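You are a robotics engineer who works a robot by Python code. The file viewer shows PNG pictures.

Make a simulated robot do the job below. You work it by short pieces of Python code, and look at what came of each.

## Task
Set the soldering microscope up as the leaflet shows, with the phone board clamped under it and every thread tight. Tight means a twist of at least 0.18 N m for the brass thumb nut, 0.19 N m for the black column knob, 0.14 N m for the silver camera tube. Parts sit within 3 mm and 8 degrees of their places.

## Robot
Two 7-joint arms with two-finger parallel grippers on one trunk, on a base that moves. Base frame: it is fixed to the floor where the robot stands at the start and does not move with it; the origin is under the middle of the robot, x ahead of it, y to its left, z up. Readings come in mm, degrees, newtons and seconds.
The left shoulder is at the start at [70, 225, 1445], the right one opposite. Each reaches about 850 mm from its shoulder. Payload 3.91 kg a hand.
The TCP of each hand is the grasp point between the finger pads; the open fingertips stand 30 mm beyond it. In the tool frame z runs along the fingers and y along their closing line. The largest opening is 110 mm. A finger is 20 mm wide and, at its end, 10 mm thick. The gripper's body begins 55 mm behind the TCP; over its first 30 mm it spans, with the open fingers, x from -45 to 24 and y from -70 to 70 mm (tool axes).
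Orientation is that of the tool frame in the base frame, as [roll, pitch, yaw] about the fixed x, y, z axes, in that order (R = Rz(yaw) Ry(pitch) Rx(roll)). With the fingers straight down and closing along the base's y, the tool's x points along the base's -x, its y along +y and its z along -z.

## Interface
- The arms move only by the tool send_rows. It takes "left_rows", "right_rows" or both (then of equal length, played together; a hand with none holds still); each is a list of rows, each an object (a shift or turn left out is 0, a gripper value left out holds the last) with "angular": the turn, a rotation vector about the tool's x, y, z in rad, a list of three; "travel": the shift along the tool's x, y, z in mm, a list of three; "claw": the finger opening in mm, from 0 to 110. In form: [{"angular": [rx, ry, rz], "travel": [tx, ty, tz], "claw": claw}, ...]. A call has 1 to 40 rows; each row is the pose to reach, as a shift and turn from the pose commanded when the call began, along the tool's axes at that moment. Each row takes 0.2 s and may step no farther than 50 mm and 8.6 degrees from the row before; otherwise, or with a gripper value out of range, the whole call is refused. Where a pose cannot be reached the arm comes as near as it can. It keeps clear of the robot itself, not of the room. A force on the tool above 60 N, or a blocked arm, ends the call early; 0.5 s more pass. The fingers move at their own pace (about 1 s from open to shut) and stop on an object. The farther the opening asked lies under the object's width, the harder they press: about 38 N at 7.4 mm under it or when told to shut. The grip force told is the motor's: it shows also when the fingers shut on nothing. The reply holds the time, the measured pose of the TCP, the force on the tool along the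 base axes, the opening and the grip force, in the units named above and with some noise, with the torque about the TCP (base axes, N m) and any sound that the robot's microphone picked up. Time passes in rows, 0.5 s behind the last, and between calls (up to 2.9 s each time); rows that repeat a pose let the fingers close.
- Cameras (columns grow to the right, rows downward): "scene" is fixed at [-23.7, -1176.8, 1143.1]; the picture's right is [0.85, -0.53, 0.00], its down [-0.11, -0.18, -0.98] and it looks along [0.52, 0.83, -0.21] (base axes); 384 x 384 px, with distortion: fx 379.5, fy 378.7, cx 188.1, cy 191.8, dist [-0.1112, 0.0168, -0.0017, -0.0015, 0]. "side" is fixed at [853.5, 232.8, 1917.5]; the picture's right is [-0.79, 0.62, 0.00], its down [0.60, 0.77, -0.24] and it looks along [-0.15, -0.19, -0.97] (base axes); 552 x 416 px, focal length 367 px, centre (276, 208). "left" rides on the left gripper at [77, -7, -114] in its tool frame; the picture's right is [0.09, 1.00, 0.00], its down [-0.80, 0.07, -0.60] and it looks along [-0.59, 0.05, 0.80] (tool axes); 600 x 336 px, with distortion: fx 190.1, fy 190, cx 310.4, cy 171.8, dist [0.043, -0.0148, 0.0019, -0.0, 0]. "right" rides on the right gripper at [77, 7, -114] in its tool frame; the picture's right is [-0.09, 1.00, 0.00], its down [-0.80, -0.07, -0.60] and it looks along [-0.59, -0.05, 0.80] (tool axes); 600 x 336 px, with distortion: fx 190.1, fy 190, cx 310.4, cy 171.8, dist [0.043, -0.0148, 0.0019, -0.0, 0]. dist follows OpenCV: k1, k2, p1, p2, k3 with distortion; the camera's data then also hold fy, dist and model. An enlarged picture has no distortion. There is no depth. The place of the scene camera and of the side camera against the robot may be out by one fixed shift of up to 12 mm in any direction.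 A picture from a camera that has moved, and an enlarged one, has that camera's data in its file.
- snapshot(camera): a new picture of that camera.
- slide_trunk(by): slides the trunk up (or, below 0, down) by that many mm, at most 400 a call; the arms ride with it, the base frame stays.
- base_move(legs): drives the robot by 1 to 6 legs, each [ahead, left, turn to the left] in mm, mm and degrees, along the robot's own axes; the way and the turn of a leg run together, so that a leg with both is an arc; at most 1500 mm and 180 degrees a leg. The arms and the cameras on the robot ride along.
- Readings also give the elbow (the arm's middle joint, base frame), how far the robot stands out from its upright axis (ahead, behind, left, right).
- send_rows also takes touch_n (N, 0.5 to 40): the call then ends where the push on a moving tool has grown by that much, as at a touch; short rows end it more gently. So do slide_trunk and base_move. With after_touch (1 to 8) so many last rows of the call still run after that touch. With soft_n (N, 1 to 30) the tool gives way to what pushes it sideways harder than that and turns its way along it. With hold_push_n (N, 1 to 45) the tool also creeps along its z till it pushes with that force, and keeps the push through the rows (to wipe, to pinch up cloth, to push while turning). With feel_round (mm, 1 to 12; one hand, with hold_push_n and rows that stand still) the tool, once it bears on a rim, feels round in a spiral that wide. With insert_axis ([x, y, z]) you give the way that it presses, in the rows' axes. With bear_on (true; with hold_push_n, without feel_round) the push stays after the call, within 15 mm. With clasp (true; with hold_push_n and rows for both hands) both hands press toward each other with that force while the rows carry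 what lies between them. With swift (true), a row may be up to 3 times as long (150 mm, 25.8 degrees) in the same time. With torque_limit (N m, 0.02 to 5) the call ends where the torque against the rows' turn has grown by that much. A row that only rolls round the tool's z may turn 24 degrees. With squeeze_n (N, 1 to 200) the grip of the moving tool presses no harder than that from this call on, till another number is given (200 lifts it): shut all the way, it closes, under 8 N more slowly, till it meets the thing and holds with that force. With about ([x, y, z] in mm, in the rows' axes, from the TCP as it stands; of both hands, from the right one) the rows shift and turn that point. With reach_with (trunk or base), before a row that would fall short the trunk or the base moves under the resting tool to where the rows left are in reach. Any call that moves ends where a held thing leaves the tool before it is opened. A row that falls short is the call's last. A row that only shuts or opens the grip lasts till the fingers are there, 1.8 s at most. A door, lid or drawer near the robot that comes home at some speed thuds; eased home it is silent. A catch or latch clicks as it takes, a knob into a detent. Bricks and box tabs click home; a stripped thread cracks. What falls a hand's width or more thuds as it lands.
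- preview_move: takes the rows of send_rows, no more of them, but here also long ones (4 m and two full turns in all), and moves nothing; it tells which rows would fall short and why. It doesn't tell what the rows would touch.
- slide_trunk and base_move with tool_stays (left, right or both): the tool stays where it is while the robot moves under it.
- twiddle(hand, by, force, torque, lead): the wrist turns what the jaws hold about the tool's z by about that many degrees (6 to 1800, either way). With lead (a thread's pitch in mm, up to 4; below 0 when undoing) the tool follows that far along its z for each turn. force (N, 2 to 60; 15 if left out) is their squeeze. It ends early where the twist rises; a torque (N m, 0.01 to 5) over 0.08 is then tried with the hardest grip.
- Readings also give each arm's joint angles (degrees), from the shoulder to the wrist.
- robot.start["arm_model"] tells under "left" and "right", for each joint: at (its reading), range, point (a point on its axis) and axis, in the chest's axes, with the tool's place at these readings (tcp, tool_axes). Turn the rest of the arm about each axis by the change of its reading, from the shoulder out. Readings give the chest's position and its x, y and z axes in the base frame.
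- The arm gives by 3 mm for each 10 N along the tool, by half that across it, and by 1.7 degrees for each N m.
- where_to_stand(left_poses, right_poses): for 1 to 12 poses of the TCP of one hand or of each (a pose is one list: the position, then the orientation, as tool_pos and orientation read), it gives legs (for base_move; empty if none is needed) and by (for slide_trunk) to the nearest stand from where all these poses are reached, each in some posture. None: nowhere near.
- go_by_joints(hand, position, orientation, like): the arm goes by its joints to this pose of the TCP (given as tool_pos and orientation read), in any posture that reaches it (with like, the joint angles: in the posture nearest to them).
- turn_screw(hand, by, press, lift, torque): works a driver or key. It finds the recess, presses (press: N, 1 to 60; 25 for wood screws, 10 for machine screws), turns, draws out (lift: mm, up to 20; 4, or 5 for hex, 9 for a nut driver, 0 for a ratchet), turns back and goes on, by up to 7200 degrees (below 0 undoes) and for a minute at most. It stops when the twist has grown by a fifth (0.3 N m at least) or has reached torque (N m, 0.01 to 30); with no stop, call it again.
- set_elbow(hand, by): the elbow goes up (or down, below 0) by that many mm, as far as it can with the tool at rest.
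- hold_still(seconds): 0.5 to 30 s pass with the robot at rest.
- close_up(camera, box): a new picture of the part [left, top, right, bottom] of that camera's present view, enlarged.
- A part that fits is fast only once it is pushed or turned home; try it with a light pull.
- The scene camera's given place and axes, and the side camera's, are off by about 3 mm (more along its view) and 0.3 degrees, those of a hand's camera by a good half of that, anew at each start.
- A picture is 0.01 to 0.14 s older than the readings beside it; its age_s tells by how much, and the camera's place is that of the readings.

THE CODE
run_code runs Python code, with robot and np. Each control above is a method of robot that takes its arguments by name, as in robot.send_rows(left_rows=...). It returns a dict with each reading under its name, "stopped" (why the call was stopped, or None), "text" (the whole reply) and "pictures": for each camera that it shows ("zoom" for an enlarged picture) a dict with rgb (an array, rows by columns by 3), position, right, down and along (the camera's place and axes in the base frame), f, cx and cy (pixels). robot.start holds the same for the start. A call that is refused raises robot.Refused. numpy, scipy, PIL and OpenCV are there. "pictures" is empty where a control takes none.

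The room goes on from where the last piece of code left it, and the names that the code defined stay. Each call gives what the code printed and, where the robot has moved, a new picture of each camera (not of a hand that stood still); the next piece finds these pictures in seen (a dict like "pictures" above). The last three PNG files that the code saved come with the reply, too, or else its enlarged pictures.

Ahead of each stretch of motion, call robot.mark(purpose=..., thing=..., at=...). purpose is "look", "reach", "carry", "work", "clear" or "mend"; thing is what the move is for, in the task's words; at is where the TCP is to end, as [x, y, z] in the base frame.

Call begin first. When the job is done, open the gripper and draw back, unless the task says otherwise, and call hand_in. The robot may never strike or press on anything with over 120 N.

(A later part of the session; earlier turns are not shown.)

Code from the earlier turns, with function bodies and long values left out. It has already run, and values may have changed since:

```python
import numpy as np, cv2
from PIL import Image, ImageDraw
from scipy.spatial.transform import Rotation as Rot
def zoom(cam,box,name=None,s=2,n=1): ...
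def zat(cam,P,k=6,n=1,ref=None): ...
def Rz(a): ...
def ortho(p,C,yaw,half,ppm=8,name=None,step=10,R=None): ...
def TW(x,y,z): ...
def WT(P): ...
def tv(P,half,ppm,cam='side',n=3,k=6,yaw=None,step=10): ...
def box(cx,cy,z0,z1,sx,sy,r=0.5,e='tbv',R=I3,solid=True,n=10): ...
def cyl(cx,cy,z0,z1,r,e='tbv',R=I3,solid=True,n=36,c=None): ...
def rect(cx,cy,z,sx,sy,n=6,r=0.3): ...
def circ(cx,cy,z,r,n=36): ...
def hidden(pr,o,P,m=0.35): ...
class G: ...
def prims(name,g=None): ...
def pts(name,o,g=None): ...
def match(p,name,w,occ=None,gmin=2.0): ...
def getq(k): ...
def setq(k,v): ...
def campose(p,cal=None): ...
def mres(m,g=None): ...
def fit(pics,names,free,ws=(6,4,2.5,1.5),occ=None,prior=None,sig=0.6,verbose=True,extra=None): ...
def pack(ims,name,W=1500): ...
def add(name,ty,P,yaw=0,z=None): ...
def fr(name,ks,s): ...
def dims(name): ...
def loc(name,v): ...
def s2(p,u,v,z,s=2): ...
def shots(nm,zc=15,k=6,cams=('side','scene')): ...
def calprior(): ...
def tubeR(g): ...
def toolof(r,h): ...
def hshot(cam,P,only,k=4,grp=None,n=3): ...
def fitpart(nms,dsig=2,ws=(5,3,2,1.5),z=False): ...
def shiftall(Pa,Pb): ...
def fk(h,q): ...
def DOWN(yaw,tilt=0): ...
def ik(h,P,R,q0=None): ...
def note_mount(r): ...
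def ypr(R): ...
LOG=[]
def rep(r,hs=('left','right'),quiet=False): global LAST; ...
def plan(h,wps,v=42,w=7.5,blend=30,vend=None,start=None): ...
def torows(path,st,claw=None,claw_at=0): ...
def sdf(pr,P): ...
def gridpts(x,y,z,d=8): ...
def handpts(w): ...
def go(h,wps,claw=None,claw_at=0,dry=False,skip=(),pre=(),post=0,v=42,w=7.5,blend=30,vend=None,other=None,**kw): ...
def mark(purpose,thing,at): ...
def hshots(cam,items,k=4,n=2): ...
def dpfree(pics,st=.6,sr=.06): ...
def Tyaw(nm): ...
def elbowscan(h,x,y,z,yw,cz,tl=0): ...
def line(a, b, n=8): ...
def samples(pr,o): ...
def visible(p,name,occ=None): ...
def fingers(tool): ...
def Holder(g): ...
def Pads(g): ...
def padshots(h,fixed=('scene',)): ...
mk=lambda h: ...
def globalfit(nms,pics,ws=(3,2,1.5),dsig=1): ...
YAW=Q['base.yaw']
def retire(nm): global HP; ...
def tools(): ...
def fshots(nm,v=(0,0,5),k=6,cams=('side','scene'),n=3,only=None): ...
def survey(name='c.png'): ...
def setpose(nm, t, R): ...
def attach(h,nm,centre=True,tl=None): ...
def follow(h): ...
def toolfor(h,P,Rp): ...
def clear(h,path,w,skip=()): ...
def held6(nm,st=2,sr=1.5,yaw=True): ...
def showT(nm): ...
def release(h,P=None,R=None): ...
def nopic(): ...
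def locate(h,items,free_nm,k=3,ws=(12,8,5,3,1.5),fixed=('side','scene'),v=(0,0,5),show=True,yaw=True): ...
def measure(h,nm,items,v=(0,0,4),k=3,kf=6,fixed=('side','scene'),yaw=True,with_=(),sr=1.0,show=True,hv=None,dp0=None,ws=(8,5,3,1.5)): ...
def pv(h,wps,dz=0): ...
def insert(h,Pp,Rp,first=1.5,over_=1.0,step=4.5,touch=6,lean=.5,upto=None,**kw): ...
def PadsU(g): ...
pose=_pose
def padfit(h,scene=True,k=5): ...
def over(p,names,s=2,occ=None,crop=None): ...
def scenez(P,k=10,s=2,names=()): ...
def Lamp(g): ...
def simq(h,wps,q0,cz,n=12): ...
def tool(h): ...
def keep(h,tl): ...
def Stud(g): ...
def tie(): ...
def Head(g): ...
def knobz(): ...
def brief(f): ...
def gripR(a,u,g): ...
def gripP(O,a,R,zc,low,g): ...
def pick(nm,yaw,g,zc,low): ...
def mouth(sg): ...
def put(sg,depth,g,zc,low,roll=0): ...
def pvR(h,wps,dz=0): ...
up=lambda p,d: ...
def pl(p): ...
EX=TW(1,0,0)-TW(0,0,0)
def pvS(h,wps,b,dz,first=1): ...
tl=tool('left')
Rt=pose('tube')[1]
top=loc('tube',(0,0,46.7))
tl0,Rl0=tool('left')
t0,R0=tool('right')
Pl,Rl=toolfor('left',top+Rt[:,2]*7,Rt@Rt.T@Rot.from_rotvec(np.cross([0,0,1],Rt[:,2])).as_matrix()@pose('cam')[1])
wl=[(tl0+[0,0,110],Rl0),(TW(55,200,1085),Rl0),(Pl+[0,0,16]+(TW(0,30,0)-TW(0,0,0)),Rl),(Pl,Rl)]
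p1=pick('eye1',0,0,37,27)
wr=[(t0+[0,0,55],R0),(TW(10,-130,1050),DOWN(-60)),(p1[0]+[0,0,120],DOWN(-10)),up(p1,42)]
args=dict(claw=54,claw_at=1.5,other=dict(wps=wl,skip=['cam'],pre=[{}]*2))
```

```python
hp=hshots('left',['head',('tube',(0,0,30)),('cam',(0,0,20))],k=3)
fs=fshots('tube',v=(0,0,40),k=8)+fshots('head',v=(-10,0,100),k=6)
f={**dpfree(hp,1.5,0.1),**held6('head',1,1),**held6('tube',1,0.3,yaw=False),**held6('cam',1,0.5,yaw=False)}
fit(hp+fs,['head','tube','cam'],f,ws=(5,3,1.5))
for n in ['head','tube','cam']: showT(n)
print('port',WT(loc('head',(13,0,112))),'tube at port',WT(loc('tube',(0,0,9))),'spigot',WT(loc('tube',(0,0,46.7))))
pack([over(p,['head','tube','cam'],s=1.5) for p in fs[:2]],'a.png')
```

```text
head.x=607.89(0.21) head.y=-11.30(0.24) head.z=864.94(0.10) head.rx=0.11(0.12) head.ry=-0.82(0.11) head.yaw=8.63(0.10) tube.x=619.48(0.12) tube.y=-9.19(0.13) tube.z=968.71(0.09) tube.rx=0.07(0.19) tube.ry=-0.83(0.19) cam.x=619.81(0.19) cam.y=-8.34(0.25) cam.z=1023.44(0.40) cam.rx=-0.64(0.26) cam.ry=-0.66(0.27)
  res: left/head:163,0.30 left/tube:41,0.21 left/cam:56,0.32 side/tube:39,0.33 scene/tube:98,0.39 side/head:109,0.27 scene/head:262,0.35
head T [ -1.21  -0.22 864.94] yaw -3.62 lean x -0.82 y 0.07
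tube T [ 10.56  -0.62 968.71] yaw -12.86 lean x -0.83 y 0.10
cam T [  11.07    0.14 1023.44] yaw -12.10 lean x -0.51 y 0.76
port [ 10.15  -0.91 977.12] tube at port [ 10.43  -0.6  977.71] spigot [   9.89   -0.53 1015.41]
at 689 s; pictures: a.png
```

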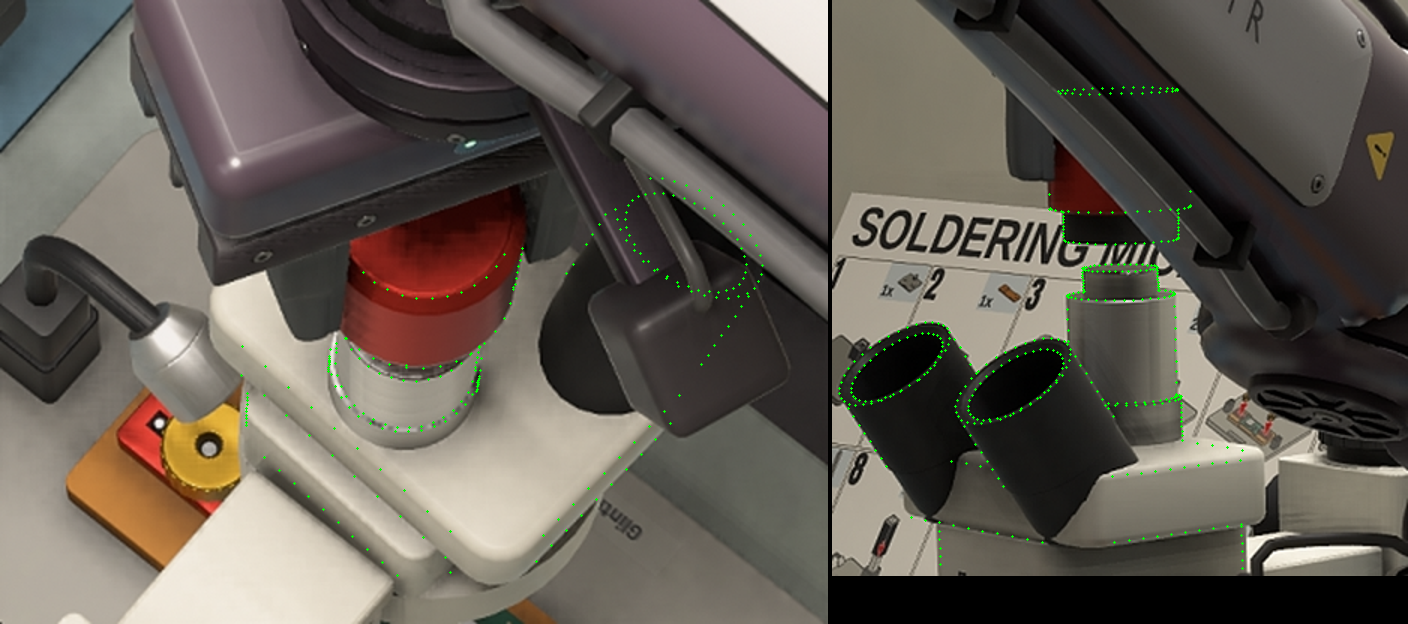

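```python
def aligned(Rp,a):
    v=np.cross(Rp[:,2],a); return Rot.from_rotvec(v).as_matrix()@Rp
follow('left')
Rp=aligned(pose('cam')[1],pose('tube')[1][:,2])
Pp=loc('tube',(0,0,39.4))
mark('carry','red camera',toolfor('left',Pp,Rp)[0])
r=insert('left',Pp,Rp,first=2.5,over_=2.0,step=2.5,touch=7)
ps=measure('left','cam',['head',('tube',(0,0,30)),('cam',(0,0,20))],v=(0,0,5),yaw=False,with_=['tube'])
print('seat',WT(Pp))
```

```text
to go 14.2 lateral [-0.89 -0.45 -0.01]
t=690.5 stopped=None  {"left joints allow a turn about the tool's z of": [260.0, -100.0], 'heard': 'snap'}
   left T [  10.75   -1.   1056.01] ypr [-119.65   -1.12    0.34] F [-0.34 -1.56  1.3 ] M [-0.03  0.04 -0.01] w 40.5 37.6 q [  86   21 -114  123  -70  -18   70]
cam T [  11.92   -1.01 1006.58] yaw -12.12 lean x -0.94 y 0.22
cam.x=618.64(0.12) cam.y=-9.51(0.14) cam.z=1007.43(0.12) cam.rx=-0.72(0.20) cam.ry=-0.59(0.21)
  res: left/head:162,0.36 left/tube:19,0.31 left/cam:57,0.44 left/cam:59,0.40 side/cam:34,0.34 scene/cam:67,0.45
DP [-2.31  0.53  0.6  -0.06 -0.01 -0.05] vs carried [-0.04  0.07  0.66] tool [   8.25   -0.84 1055.88] [-119.62   -1.07    0.38]
cam T [   9.67   -0.75 1007.43] yaw -12.11 lean x -0.43 y 0.83
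seat [   9.99   -0.55 1008.11]
at 691 s; pictures: scene, left, side, a.png
```

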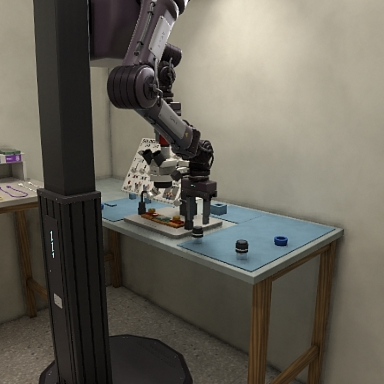

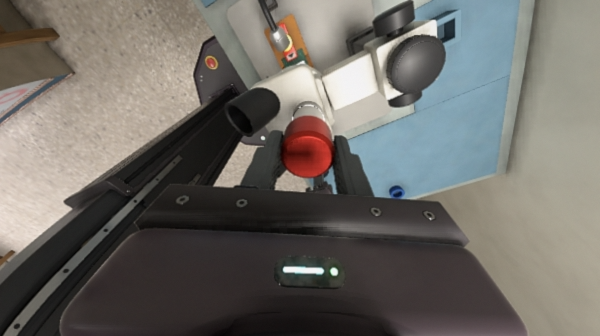

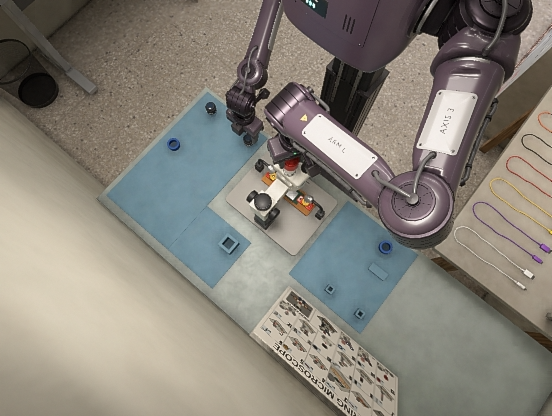

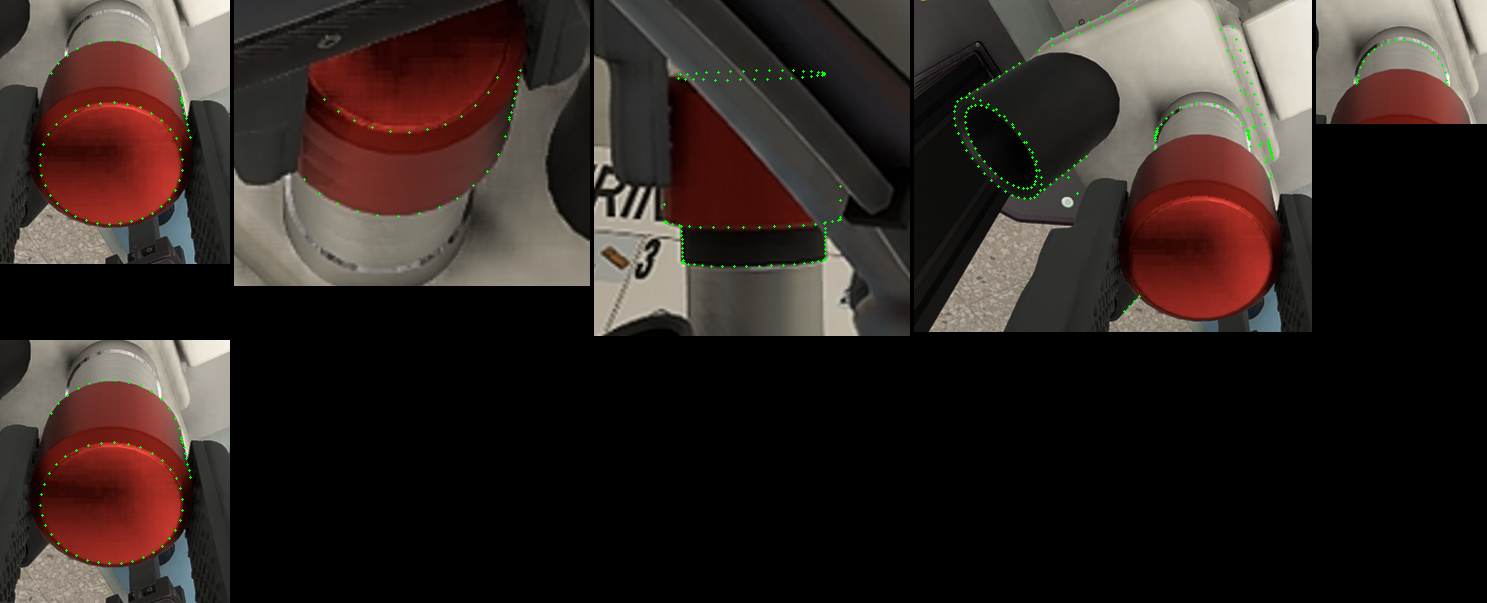

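```python
print(type(LOG),len(LOG),type(LOG[-1]))
for e in LOG:
    d=e if isinstance(e,dict) else None
    if d is None:
        for x in e:
            if isinstance(x,dict): d=x
    if d and (d.get('heard') or d.get('stopped')):
        print(d.get('time'),d.get('heard'),(d.get('stopped') or '')[:60],np.round(WT(np.array(d['left_tool_pos']))),np.round(WT(np.array(d['right_tool_pos']))))
tlL=tool('left')
ps=locate('right',['eye1','eye2','base','holder'],'eye1',yaw=False,v=(0,0,25))
showT('eye1')
```

```text
<class 'list'> 81 <class 'dict'>
43.2 None stopped in row 7 (right hand): the force on the tool changed [-53. 200. 978.] [  1. -69. 787.]
66.2 None stopped in row 10 (right hand): the force on the tool change [-54. 200. 830.] [  1.  69. 780.]
78.8 None stopped in row 11 (left hand): the force on the tool changed [ -1.  69. 795.] [ 159. -224.  758.]
181.7 None the twist at the wrist rose to the torque asked for [  1.  67. 790.] [ 159. -224.  758.]
189.8 None stopped in row 11 (right hand): the force on the tool change [165. 297. 849.] [  1. -68. 795.]
345.4 None the twist at the wrist rose to the torque asked for [165. 297. 849.] [  1. -69. 793.]
356.9 None stopped in row 10 (left hand): the force on the tool changed [  2. 130. 800.] [ 285. -325.  805.]
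437.0 None stopped in row 11 (left hand): the force on the tool changed [124.   1. 989.] [ 283. -143.  833.]
539.7 None the twist at the wrist rose to the torque asked for [126.  -1. 984.] [ 283. -143.  833.]
569.3 None stopped in row 9 (right hand): the force on the tool changed [ 97. 397. 772.] [  11.   -1. 1021.]
682.4 None the twist at the wrist rose to the torque asked for [ 97. 397. 773.] [  11.   -1. 1022.]
690.5 snap  [   9.   -1. 1056.] [ -45. -218.  822.]
eye1.x=607.79(0.06) eye1.y=-233.28(0.08)
  res: right/eye1:154,0.67 right/eye2:152,0.59 right/base:24,0.22 right/holder:92,0.42 side/eye1:74,0.33 scene/eye1:155,0.32
DP [-0.03 -0.8  -0.7  -0.04 -0.15 -0.02] moved [-0.01  0.04  0.  ] tool [ -47.78 -218.64  822.6 ] [ 0.29  0.14 -0.21]
eye1 T [ -48.4  -217.13  723.93] yaw -12.25 lean x 0.00 y 0.00
at 691 s; pictures: a.png
```

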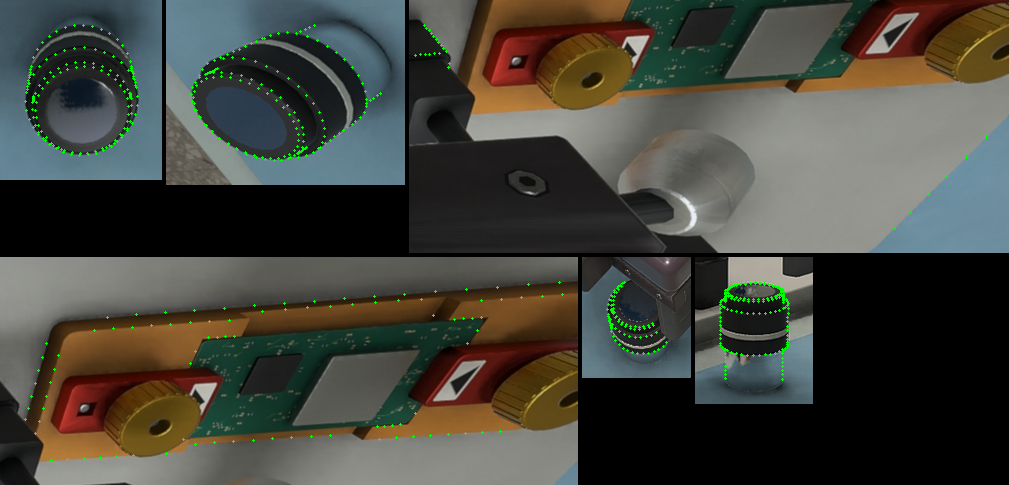

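```python
tl=tool('left')
for yaw,roll in ((-90,-90),(-60,-60),(-30,-30),(0,0),(-60,0),(-120,-90),(-120,-120),(-90,-45)):
  for b in (120,150):
    p4=pick('cupL',yaw,0,14,5); pp=put(1,22,0,14,5,roll)
    midl=(TW(-70,170,1050),Rot.from_matrix([p4[1],pp[1],pp[1]]).mean().as_matrix())
    C=[(tl[0]+[0,0,45],tl[1]),(TW(-10,200,1050),DOWN((yaw-120)/2)),up(p4,100),p4,up(p4,100),midl,put(1,50,0,14,5,roll),pp,put(1,60,0,14,5,roll),midl]
    print(yaw,roll,b,pvS('left',C,b,0,first=5))
nopic()
```

```text
-90 -90 120 ok
-90 -90 150 ok
-60 -60 120 ok
-60 -60 150 ok
-30 -30 120 ok
-30 -30 150 ok
0 0 120 ok
0 0 150 ok
-60 0 120 ok
-60 0 150 ok
-120 -90 120 ok
-120 -90 150 ok
-120 -120 120 ok
-120 -120 150 ok
-90 -45 120 ok
-90 -45 150 ok
at 691 s; pictures: scene, side, a.png
```

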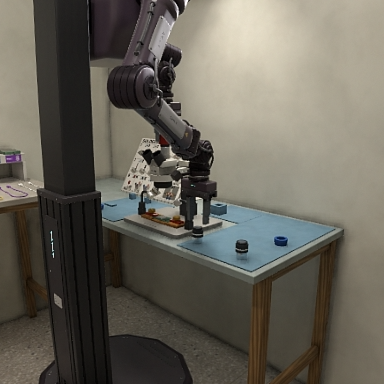

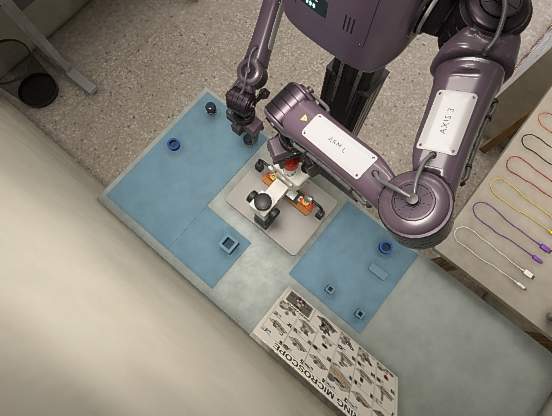

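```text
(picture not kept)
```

```python
p=zat('side',pose('cupL')[0]+EX*25,k=6,n=3)
im=ortho(p,pose('cupL')[0]+EX*25+[0,0,6],YAW,80,ppm=5)
p2=zat('side',pose('cupR')[0],k=6,n=3)
im2=ortho(p2,pose('cupR')[0]+[0,0,6],YAW,60,ppm=5)
ims=[i if hasattr(i,'width') else Image.fromarray(i) for i in (im,im2)]
pack(ims,'a.png')
```

```text
at 691 s; pictures: a.png
```

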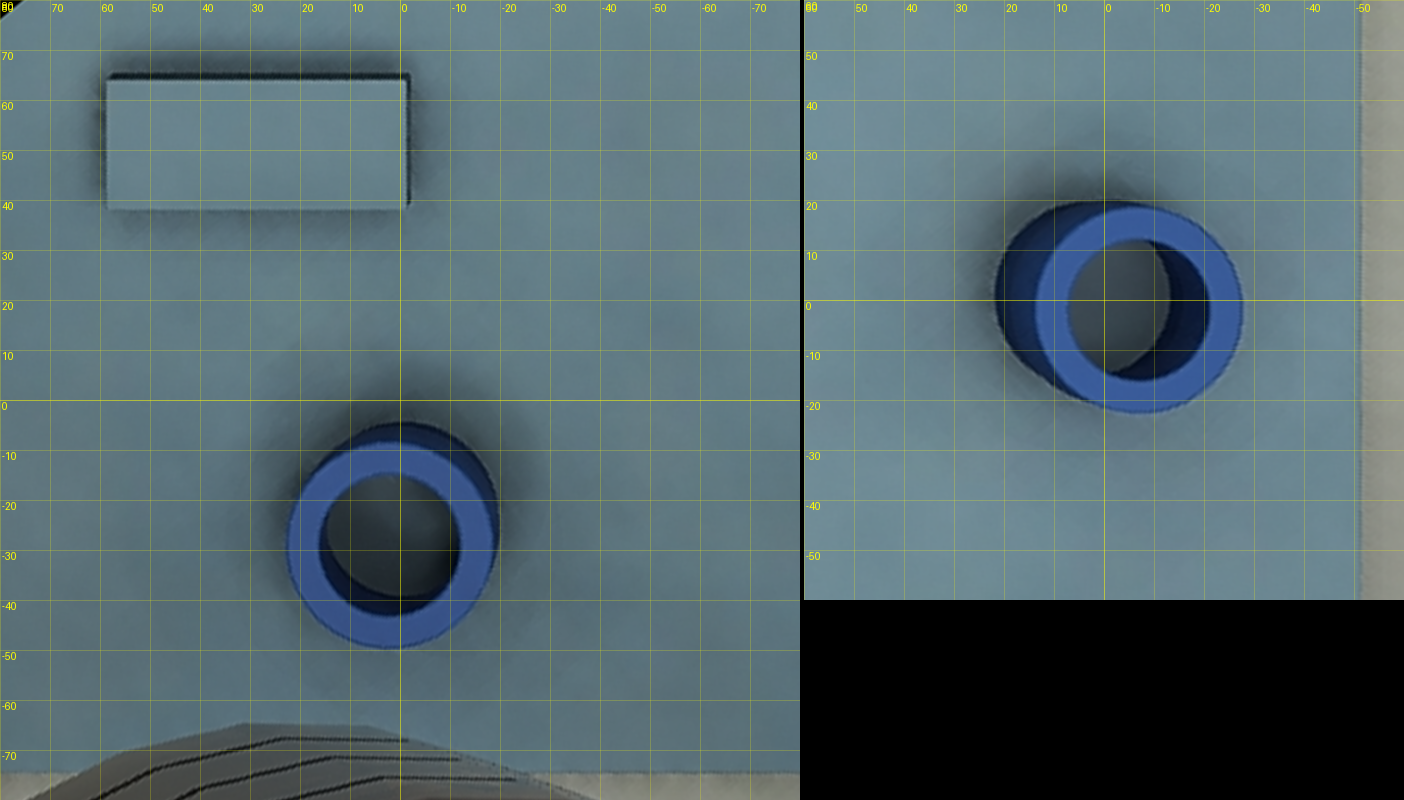

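```python
release('left',loc('tube',(0,0,38.8)),aligned(pose('cam')[1],pose('tube')[1][:,2]))
tl=tool('left')
p4=pick('cupL',-90,0,14,5); p1=pick('eye1',0,0,37,27)
wl=[(tl[0]+tl[1][:,2]*-52,tl[1]),(TW(-15,190,1075),DOWN(-105)),up(p4,130),up(p4,26)]
args=dict(pre=[{'claw':58}]*2,claw=58,other=dict(wps=[p1],v=8,skip=['eye1']))
go('left',wl,dry=True,**args)
print(WT(p1[0]),WT(p4[0]))
```

```text
left 19 rows; clear cam:8 cupL:14 tube:29 mat:31 head:39 knob:88
right 8 rows; clear lamp2:14 mat:27 base:32 holder:79 clamp1:84 nutR:94
   every row is in reach
[ -48.4  -217.13  780.93] [-54.28 354.84 758.93]
at 691 s; pictures: scene, side
```

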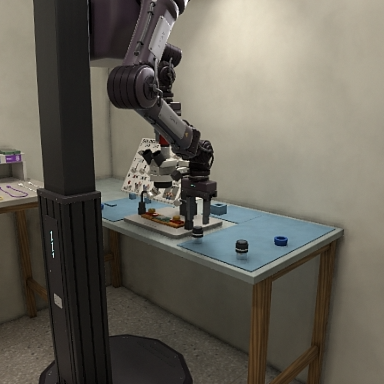

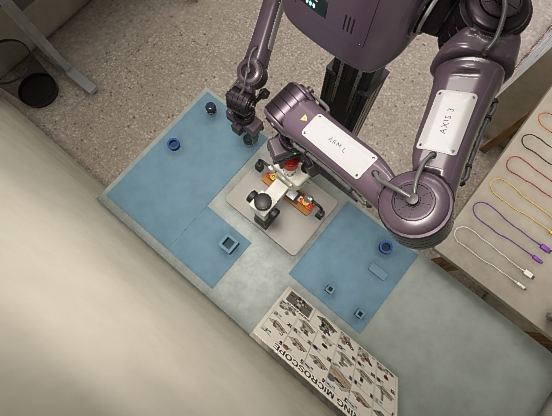

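```python
mark('reach','eyepiece and blue eye cup',p1[0])
r=go('left',wl,**args)
ps=locate('right',['eye1','eye2','holder'],'eye1',yaw=False,v=(0,0,25),show=False)
showT('eye1')
ps=locate('left',['cupL','lst1','lst2'],'cupL',yaw=False,v=(0,0,10))
showT('cupL')
```

```text
t=695.1 stopped=None  {"left joints allow a turn about the tool's z of": [200.0, -170.0], "right joints allow a turn about the tool's z of": [40.0, -330.0], 'heard': 'pop'}
   left T [-52.43 355.74 785.4 ] ypr [-90.24   0.25  -0.06] F [-0.24 -0.15  0.3 ] M [ 0.01 -0.    0.  ] w 57.4 0.1 q [  44   62 -121   81  -15  -12   18]
   right T [ -46.06 -215.18  781.99] ypr [-0.2  -0.12  0.12] F [ 0.15 -0.24  0.2 ] M [ 0.03 -0.02 -0.01] w 54.0 0.1 q [-29   5 -16  88   6 -59  11]
eye1.x=607.84(0.07) eye1.y=-233.30(0.12)
  res: right/eye1:144,0.60 right/eye2:150,0.56 right/holder:54,0.50 side/eye1:36,0.27 scene/eye1:102,0.35
DP [-1.19 -2.35 -0.78  0.   -0.04 -0.03] moved [ 0.05 -0.02  0.  ] tool [ -48.53 -216.24  781.21] [-0.19 -0.11  0.17]
eye1 T [ -48.35 -217.16  723.93] yaw -12.25 lean x 0.00 y 0.00
cupL.x=480.68(0.12) cupL.y=324.49(0.12)
  res: left/cupL:118,0.20 left/lst1:62,0.38 left/lst2:48,0.36 side/cupL:39,0.20 scene/cupL:81,0.27
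DP [-1.57 -0.98 -0.4   0.05  0.06 -0.08] moved [-0.03  0.06  0.  ] tool [-53.96 356.74 785.07] [-90.14   0.26  -0.11]
cupL T [-54.3  354.91 723.93] yaw -12.25 lean x 0.00 y 0.00
at 695 s; pictures: scene, right, left, side, a.png
```

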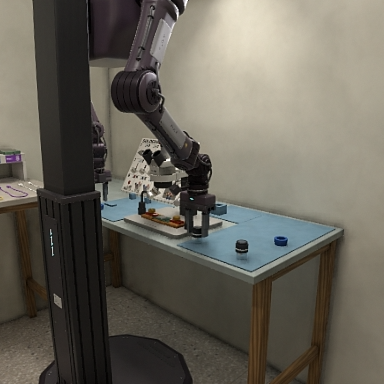

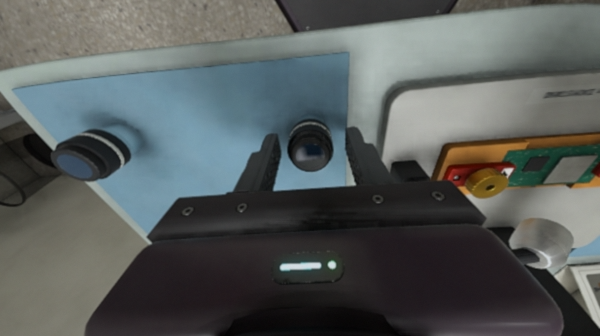

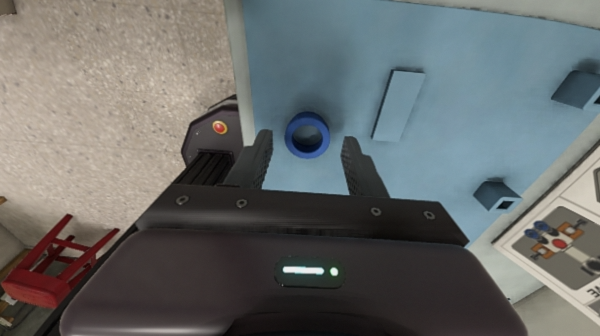

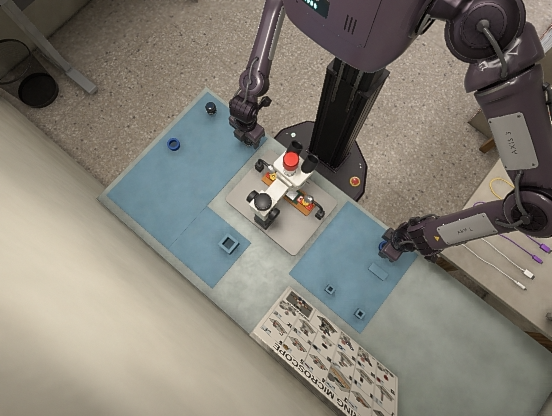

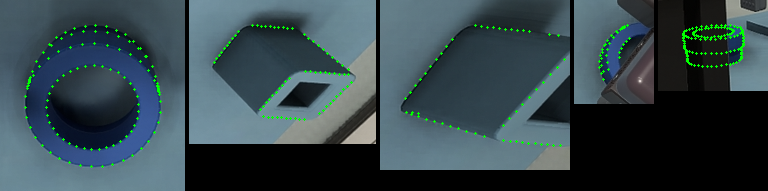

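```python
print(r['text'][-400:])
fs=fshots('cam',v=(0,0,10),k=10)
showT('cam')
fit(fs,['cam'],held6('cam',3,3,yaw=False),ws=(20,12,8,4,2))
showT('cam'); showT('tube')
pack([over(p,['cam','tube'],s=1.5) for p in fs]+[scenez(loc('tube',(0,0,45)),k=12,s=2)],'a.png',W=1500)
```

```text
5]
left joints allow a turn about the tool's z of: [200.0, -170.0]
right joints allow a turn about the tool's z of: [40.0, -330.0]
trunk travel left (down, up): [-939.0, 1.0]
robot x, y, heading: [349.5, -125.8, 12.5]
stands out: [283.0, 265.0, 554.0, 306.0]
chest position: [351.2, -121.7, 1443.2]
chest axes: [[0.9767, 0.2144, -0.0016], [-0.2144, 0.9767, -0.0014], [0.0012, 0.0017, 1.0]]
heard: pop
cam T [  10.     -0.55 1007.51] yaw -12.10 lean x -0.83 y 0.10
cam.x=618.28(0.14) cam.y=-9.26(0.17) cam.z=1007.43(0.13) cam.rx=-0.05(0.26) cam.ry=-0.11(0.22)
  res: side/cam:71,0.61 scene/cam:40,0.51
cam T [   9.37   -0.44 1007.43] yaw -12.10 lean x -0.10 y 0.07
tube T [ 10.56  -0.62 968.71] yaw -12.86 lean x -0.83 y 0.10
at 695 s; pictures: a.png
```

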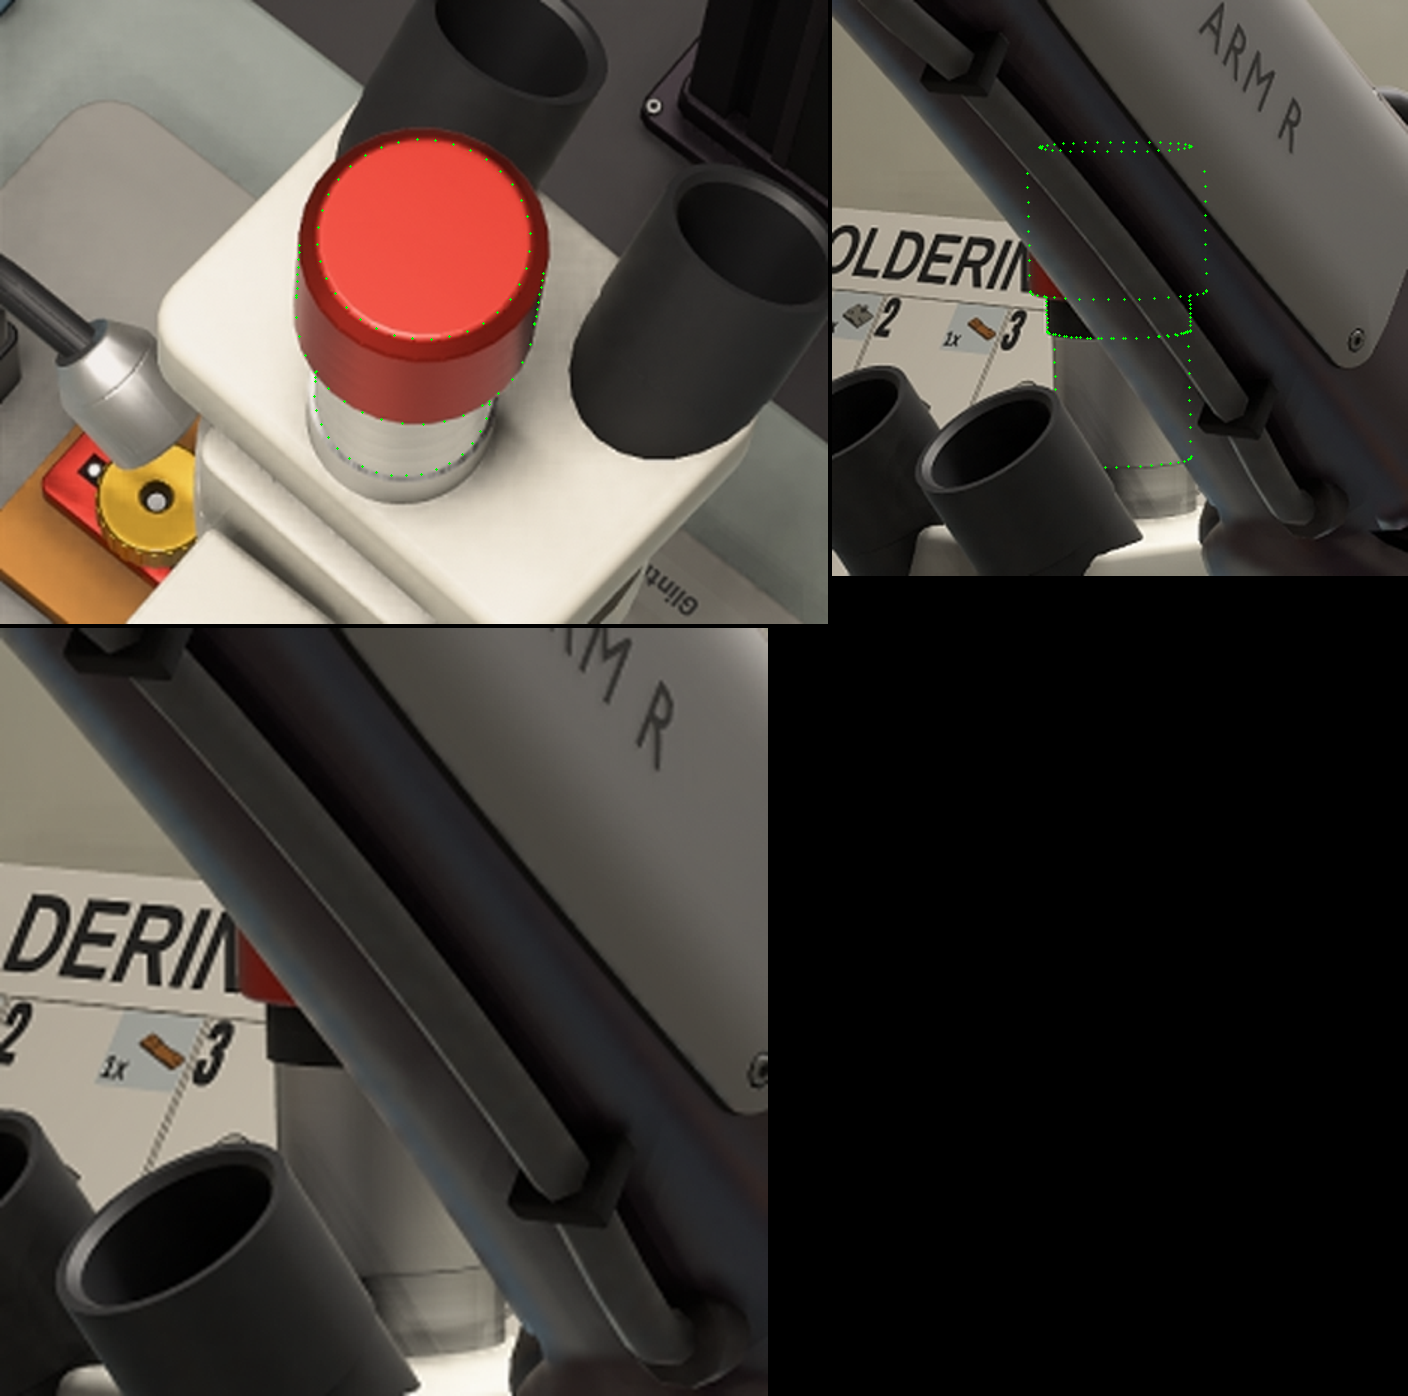

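```python
setpose('cam',loc('tube',(0,0,38.8)),aligned(pose('cam')[1],pose('tube')[1][:,2]))
tl=tool('left')
a=pose('cam')[1][:,2]
Rg=gripR(a,DOWN(-100)[:,0],0); Pg=loc('cam',(0,0,49.5))
wl=[(tl[0]+[0,0,110],tl[1]),(TW(-15,190,1085),DOWN(-95)),(Pg+a*55,Rg),(Pg,Rg)]
go('left',wl,dry=True,claw=58)
mark('mend','red camera',Pg)
r=go('left',wl,claw=58)
ps=locate('left',['head',('tube',(0,0,30)),('cam',(0,0,20))],'cam',yaw=False,v=(0,0,20),fixed=('side',))
showT('cam'); print(WT(Pg))
```

```text
left 17 rows; clear cam:8 tube:22 cupL:25 head:29 mat:44 knob:77
   every row is in reach
t=698.9 stopped=None  {"left joints allow a turn about the tool's z of": [280.0, -80.0]}
   left T [  10.69   -2.59 1056.94] ypr [-99.83  -1.     0.18] F [0.45 0.21 0.4 ] M [-0.   -0.01  0.01] w 57.4 0.0 q [  91   19 -118  123  -66  -15   92]
cam.x=618.60(0.11) cam.y=-9.05(0.10)
  res: left/head:159,0.30 left/tube:20,0.43 left/cam:67,0.61 side/cam:33,0.29
DP [-1.13 -0.74 -0.45  0.   -0.07  0.11] moved [-0.32  0.18  0.  ] tool [   9.47   -1.62 1056.84] [-99.96  -1.     0.18]
cam T [   9.73   -0.3  1007.51] yaw -12.10 lean x -0.83 y 0.10
[   9.28   -0.46 1057.  ]
at 699 s; pictures: scene, left, side, a.png
```

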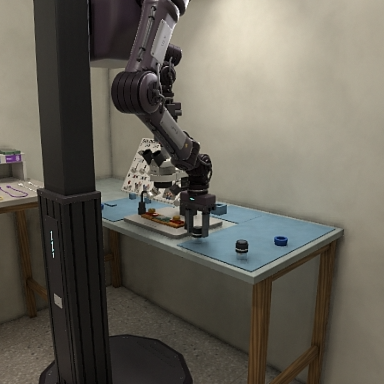

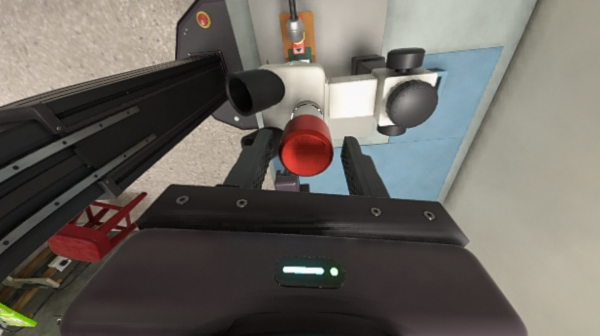

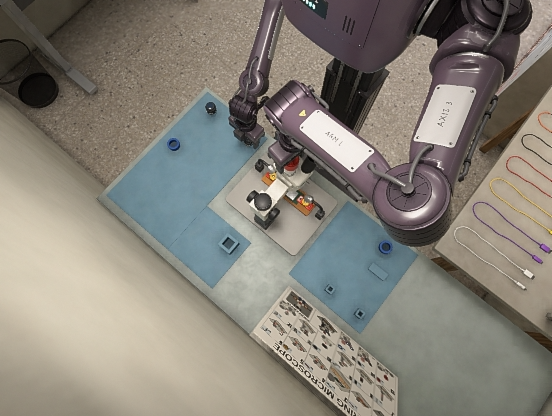

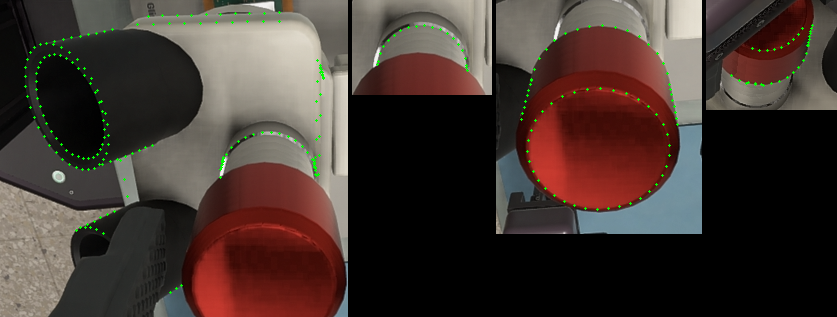

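```python
Pg=loc('cam',(0,0,49.5)); tl=tool('left')
d=tl[1].T@(Pg-tl[0]); print(d)
tr=[round(float(d[0]),2),round(float(d[1]),2),0]
mark('mend','red camera',Pg)
r=rep(robot.send_rows(left_rows=[{'travel':tr},{'travel':tr,'claw':0},{'travel':tr},{'travel':tr}]),('left',))
attach('left','cam')
rows=[{'travel':[0,0,z]} for z in (0.8,1.6,2.4,2.4,2.4,2.4)]
r=rep(robot.send_rows(left_rows=rows),('left',))
print(r.get('left_mean force'),r.get('heard'))
```

```text
[ 1.31 -0.69 -0.18]
t=700.5 stopped=None  {'left_mean force': [-0.55, -0.88, 1.38], 'right_mean force': [-0.39, -0.14, 0.07], "left joints allow a turn about the tool's z of": [280.0, -80.0]}
   left T [  11.16   -0.23 1057.66] ypr [-99.95  -0.77   0.11] F [-1.64 -0.46  1.3 ] M [-0.06  0.05 -0.03] w 40.6 38.3 q [  91   19 -118  123  -66  -15   91]
cam in tool [-0.34 -2.08 50.13]
t=701.8 stopped=None  {'left_mean force': [-1.38, -0.87, 7.65], 'right_mean force': [0.33, 0.0, 0.35], "left joints allow a turn about the tool's z of": [280.0, -80.0], 'heard': 'snap'}
   left T [   9.85   -1.26 1057.52] ypr [-99.98  -0.92   0.09] F [-1.75 -0.54  7.1 ] M [-0.02 -0.04  0.01] w 40.6 38.0 q [  91   19 -118  123  -66  -15   92]
[-1.38, -0.87, 7.65] snap
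at 702 s; pictures: scene, left, side
```

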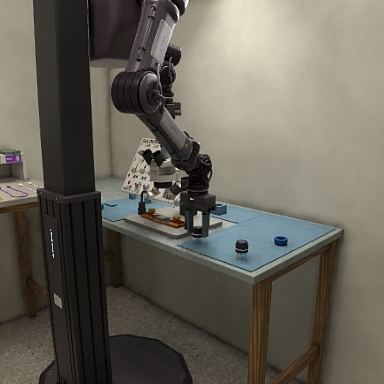

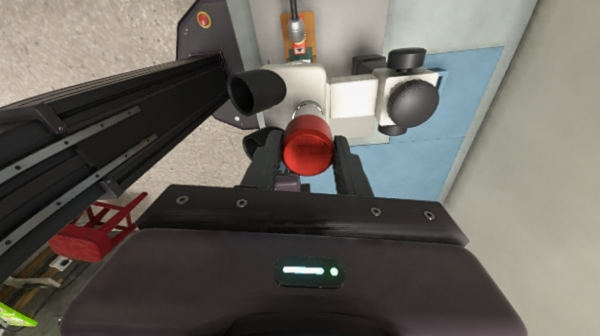

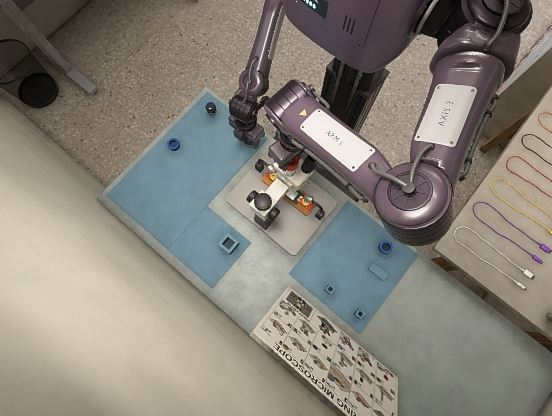

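```python
for d in LOG:
    f=lambda h:'%s F%s w%.0f g%.0f'%(np.round(WT(np.array(d[h+'_tool_pos']))).astype(int),np.round(d[h+'_force'],0).astype(int),d[h+'_grip_width'],d[h+'_gripper_force'])
    print('%6.1f'%d['time'],'L',f('left'),'| R',f('right'),d.get('heard') or '',(d.get('stopped') or '')[:14])
```

```text
1.9 L [ -5 376 972] F[ 0 -1  0] w110 g0 | R [-204  -35 1024] F[0 0 0] w110 g0  
   2.5 L [ -3 377 972] F[0 0 0] w110 g0 | R [-203  -36 1023] F[ 0 -1 -1] w110 g0  
   5.5 L [210 309 972] F[0 0 0] w110 g0 | R [  89 -133 1023] F[0 0 0] w110 g0  
  10.0 L [ 15 379 851] F[0 0 0] w62 g0 | R [  31 -337  811] F[-1  1  0] w72 g0  
  11.5 L [ 15 379 851] F[ 1  0 -1] w62 g0 | R [  32 -339  758] F[0 0 0] w72 g0  
  13.7 L [ 15 379 851] F[ 0 -1  0] w62 g0 | R [  32 -338  764] F[0 0 0] w72 g0  
  15.4 L [ 15 379 851] F[0 0 0] w62 g0 | R [  41 -281  756] F[0 0 1] w72 g0  
  16.9 L [ 15 379 851] F[ 0  0 -1] w62 g0 | R [  43 -280  755] F[-1  0  2] w57 g38  
  20.3 L [ 15 379 851] F[0 0 0] w62 g0 | R [  0  -2 800] F[ 0  0 -1] w57 g38  
  22.8 L [ 15 378 851] F[0 0 0] w62 g0 | R [  2   0 768] F[-2 -2  4] w57 g38  
  26.6 L [ 19 383 759] F[ 0 -1  0] w62 g0 | R [ -61 -287  784] F[ 0  0 -1] w40 g0  
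  28.2 L [ 18 382 759] F[0 0 0] w43 g14 | R [ -61 -287  784] F[0 0 0] w40 g0  
  32.4 L [  0   4 780] F[ 0 -1  0] w43 g14 | R [ -62 -288  783] F[0 0 0] w40 g0  
  33.6 L [  2   1 774] F[ 0 -1  0] w43 g14 | R [ -62 -288  783] F[ 0  0 -2] w40 g0  
  37.5 L [-54 199 979] F[-1  1  0] w42 g0 | R [ -61 -283  754] F[ 0  1 -1] w40 g0  
  38.7 L [-54 199 979] F[0 0 0] w42 g0 | R [ -61 -283  754] F[-1  0  1] w22 g30  
  41.4 L [-53 200 979] F[0 0 0] w42 g0 | R [ -2 -67 799] F[1 1 0] w22 g30  
  43.2 L [-53 200 978] F[0 0 0] w42 g0 | R [  1 -69 787] F[ 0  0 -2] w22 g30  stopped in row
  45.1 L [-53 200 979] F[0 0 0] w42 g0 | R [  2 -66 779] F[-1  0  4] w22 g30  
  50.6 L [-55 199 982] F[ 0 -1  0] w42 g0 | R [ 327 -436  944] F[0 1 1] w36 g0  
  53.0 L [-55 199 832] F[1 1 0] w42 g0 | R [ 326 -435  796] F[ 0  0 -1] w36 g0  
  55.1 L [-55 199 832] F[0 0 1] w42 g0 | R [ 328 -435  758] F[0 0 0] w36 g0  
  56.3 L [-55 199 832] F[0 0 0] w42 g0 | R [ 327 -435  758] F[0 0 0] w22 g29  
  63.6 L [-54 200 830] F[0 0 0] w42 g0 | R [  3  71 799] F[1 0 0] w22 g30  
  66.2 L [-54 200 830] F[0 0 0] w42 g0 | R [  1  69 780] F[1 0 2] w22 g29  stopped in row
  71.1 L [-55 198 761] F[1 0 0] w42 g0 | R [ 161 -224  783] F[0 1 1] w43 g0  
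  72.6 L [-55 198 761] F[0 0 0] w42 g0 | R [ 160 -224  759] F[0 0 1] w43 g0  
  73.9 L [-55 198 760] F[0 1 0] w25 g18 | R [ 160 -224  759] F[0 1 0] w25 g19  
  76.1 L [ -1  68 805] F[0 0 0] w25 g18 | R [ 160 -224  760] F[0 0 0] w25 g18  
  78.8 L [ -1  69 795] F[ 2  2 -1] w25 g18 | R [ 159 -224  758] F[1 0 1] w25 g18  stopped in row
 138.0 L [  1  68 791] F[ 0 -1  0] w38 g0 | R [ 159 -224  758] F[0 0 0] w25 g18  
 181.7 L [  1  67 790] F[0 0 0] w40 g0 | R [ 159 -224  758] F[0 0 1] w25 g18  the twist at t
 183.3 L [  1  67 870] F[0 0 0] w40 g0 | R [ 159 -224  838] F[0 1 0] w25 g18  
 187.2 L [165 297 849] F[-1  0  0] w40 g0 | R [ -3 -69 806] F[0 0 0] w25 g19  
 189.8 L [165 297 849] F[ 0  0 -1] w40 g0 | R [  1 -68 795] F[ 0  0 -2] w25 g18  stopped in row
 254.8 L [165 297 849] F[0 0 0] w40 g0 | R [  1 -68 792] F[ 0  0 -1] w39 g0  
 332.3 L [165 297 849] F[ 0  0 -1] w40 g0 | R [  0 -69 792] F[0 0 1] w39 g0  
 333.1 L [165 297 849] F[0 0 0] w40 g0 | R [  0 -68 792] F[-1  0 -1] w25 g38  
 345.4 L [165 297 849] F[0 0 0] w40 g0 | R [  1 -69 793] F[ 0 -1  0] w40 g0  the twist at t
 349.4 L [165 299 787] F[0 1 0] w40 g0 | R [ 284 -326  804] F[ 0  0 -1] w65 g0  
 350.4 L [164 299 786] F[0 0 0] w19 g38 | R [ 284 -326  804] F[ 0 -1  0] w65 g0  
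 354.1 L [  1 129 830] F[ 0  1 -1] w19 g38 | R [ 284 -325  805] F[-1  0 -1] w65 g0  
 356.9 L [  2 130 800] F[-1 -1  1] w19 g38 | R [ 285 -325  805] F[ 0  0 -1] w65 g0  stopped in row
 364.1 L [164 415 816] F[ 0 -1  0] w40 g0 | R [ 285 -325  805] F[1 0 0] w65 g0  
 365.8 L [164 411 786] F[ 0 -1  0] w40 g0 | R [ 284 -325  803] F[0 1 0] w65 g0  
 366.8 L [164 411 786] F[1 0 0] w19 g38 | R [ 284 -325  803] F[ 0 -1  0] w65 g0  
 372.8 L [   2 -133  830] F[0 1 0] w19 g38 | R [ 285 -325  804] F[-1  0  0] w65 g0  
 375.3 L [   0 -128  801] F[0 0 3] w19 g38 | R [ 284 -325  804] F[1 0 1] w65 g0  
 383.0 L [259 -35 949] F[0 1 0] w46 g0 | R [ 285 -325  804] F[0 0 0] w65 g0  
 384.6 L [261 -37 916] F[0 1 1] w46 g0 | R [ 285 -326  804] F[0 0 1] w65 g0  
 385.9 L [261 -37 916] F[0 0 0] w28 g38 | R [ 285 -325  804] F[1 0 1] w65 g0  
 388.8 L [125   0 985] F[ 1  0 -5] w28 g38 | R [ 285 -325  804] F[0 0 1] w65 g0  
 392.1 L [127   0 930] F[-2  2  6] w28 g39 | R [ 284 -325  804] F[-1  0  1] w65 g0  
 396.9 L [-49 256 876] F[0 1 0] w60 g0 | R [ 287 -325  764] F[1 0 0] w65 g0  
 398.6 L [-49 257 855] F[0 0 0] w60 g0 | R [ 286 -325  764] F[-1  0  0] w65 g0  
 399.9 L [-46 257 855] F[0 2 2] w41 g38 | R [ 286 -325  763] F[-2 -2  0] w44 g38  
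 401.3 L [-47 255 920] F[ 0  0 -1] w41 g38 | R [ 287 -325  832] F[ 0  0 -6] w44 g38  
 405.8 L [ 125    0 1084] F[ 0  1 -1] w41 g38 | R [ 287 -327  830] F[ 0 -1 -6] w44 g38  
 413.7 L [126   0 913] F[0 1 3] w41 g38 | R [ 287 -327  830] F[ 0  0 -6] w44 g38  
 420.1 L [ 69 236 789] F[0 0 0] w66 g0 | R [ 72   2 995] F[ 0  0 -6] w44 g38  
 424.0 L [ 69 236 789] F[1 0 0] w66 g0 | R [ 74   1 932] F[ 0  0 -2] w44 g38  
 428.8 L [ 70 236 758] F[0 0 0] w66 g0 | R [ 282 -141  884] F[0 0 0] w110 g0  
 430.2 L [ 70 236 759] F[0 0 0] w47 g38 | R [ 282 -141  884] F[0 0 0] w110 g0  
 434.2 L [ 125    2 1004] F[0 0 0] w47 g38 | R [ 283 -143  833] F[ 0  0 -1] w110 g0  
 437.0 L [124   1 989] F[0 0 0] w47 g38 | R [ 283 -143  833] F[0 0 0] w110 g0  stopped in row
 503.5 L [124   0 984] F[0 0 0] w71 g0 | R [ 283 -143  833] F[ 0  0 -1] w110 g0  
 539.7 L [126  -1 984] F[0 0 0] w71 g0 | R [ 283 -143  833] F[0 0 1] w110 g0  the twist at t
 543.9 L [ 95 398 811] F[ 0  0 -1] w60 g0 | R [ 283 -143  833] F[-1  0  1] w110 g0  
 545.3 L [ 95 399 811] F[2 0 0] w60 g0 | R [ 283 -143  833] F[-2  0  0] w96 g38  
 550.7 L [ 95 399 811] F[ 0 -1  0] w60 g0 | R [  -5   -2 1034] F[-1  0 -9] w96 g38  
 554.1 L [ 95 399 811] F[1 0 0] w60 g0 | R [ -5   0 975] F[-1 -1 -2] w96 g38  
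 559.8 L [ 97 397 773] F[0 0 1] w60 g0 | R [ 106 -344  808] F[ 0 -1  1] w48 g0  
 561.3 L [ 97 397 773] F[0 1 1] w60 g0 | R [ 106 -344  775] F[0 0 0] w48 g0  
 562.7 L [ 97 397 773] F[0 0 0] w60 g0 | R [ 106 -346  775] F[-1 -1  1] w30 g38  
 566.9 L [ 97 397 773] F[0 0 0] w60 g0 | R [  12    0 1036] F[ 0  0 -1] w30 g38  
 569.3 L [ 97 397 772] F[1 0 0] w60 g0 | R [  11   -1 1021] F[ 1  0 -2] w30 g38  stopped in row
 636.0 L [ 97 397 773] F[ 0 -1  0] w60 g0 | R [  10   -2 1020] F[ 0 -1  0] w48 g0  
 682.4 L [ 97 397 773] F[0 0 0] w60 g0 | R [  11   -1 1022] F[-1  0  0] w48 g0  the twist at t
 683.7 L [ 97 396 773] F[0 1 1] w40 g38 | R [  11   -1 1022] F[0 0 0] w48 g0  
 688.5 L [  10    0 1071] F[ 0  0 -1] w40 g38 | R [ -44 -218  822] F[0 0 1] w54 g0  
 690.5 L [   9   -1 1056] F[ 0 -2  1] w40 g38 | R [ -45 -218  822] F[1 0 0] w54 g0 snap 
 695.1 L [-52 355 785] F[0 0 0] w57 g0 | R [ -48 -215  780] F[0 0 0] w54 g0 pop 
 698.9 L [  10   -1 1056] F[0 0 0] w57 g0 | R [ -48 -217  780] F[0 0 0] w54 g0  
 700.5 L [   9    0 1057] F[-2 -1  1] w41 g38 | R [ -48 -217  780] F[ 0  1 -1] w54 g0  
 701.8 L [  10   -2 1057] F[-2 -1  7] w41 g38 | R [ -48 -217  780] F[0 0 0] w54 g0 snap
at 702 s; pictures: none, as the robot has not moved
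```

```python
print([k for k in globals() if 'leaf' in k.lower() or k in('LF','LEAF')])
ims=[]
for box in ([140,140,175,175],[165,148,200,183],[122,165,157,200],[150,170,185,205]):
    z=zoom('scene',box,n=3)
    ims.append(Image.fromarray(np.asarray(z['rgb']).astype(np.uint8)).resize((740,740),Image.BICUBIC))
pack(ims,'a.png')
ims=[]
for box in ([250,285,330,345],[300,305,380,365],[330,345,410,405],[270,330,350,390]):
    z=zoom('side',box,n=3)
    ims.append(Image.fromarray(np.asarray(z['rgb']).astype(np.uint8)).rotate(180).resize((740,558),Image.BICUBIC))
pack(ims,'b.png')
```

```text
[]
at 702 s; pictures: a.png, b.png
```

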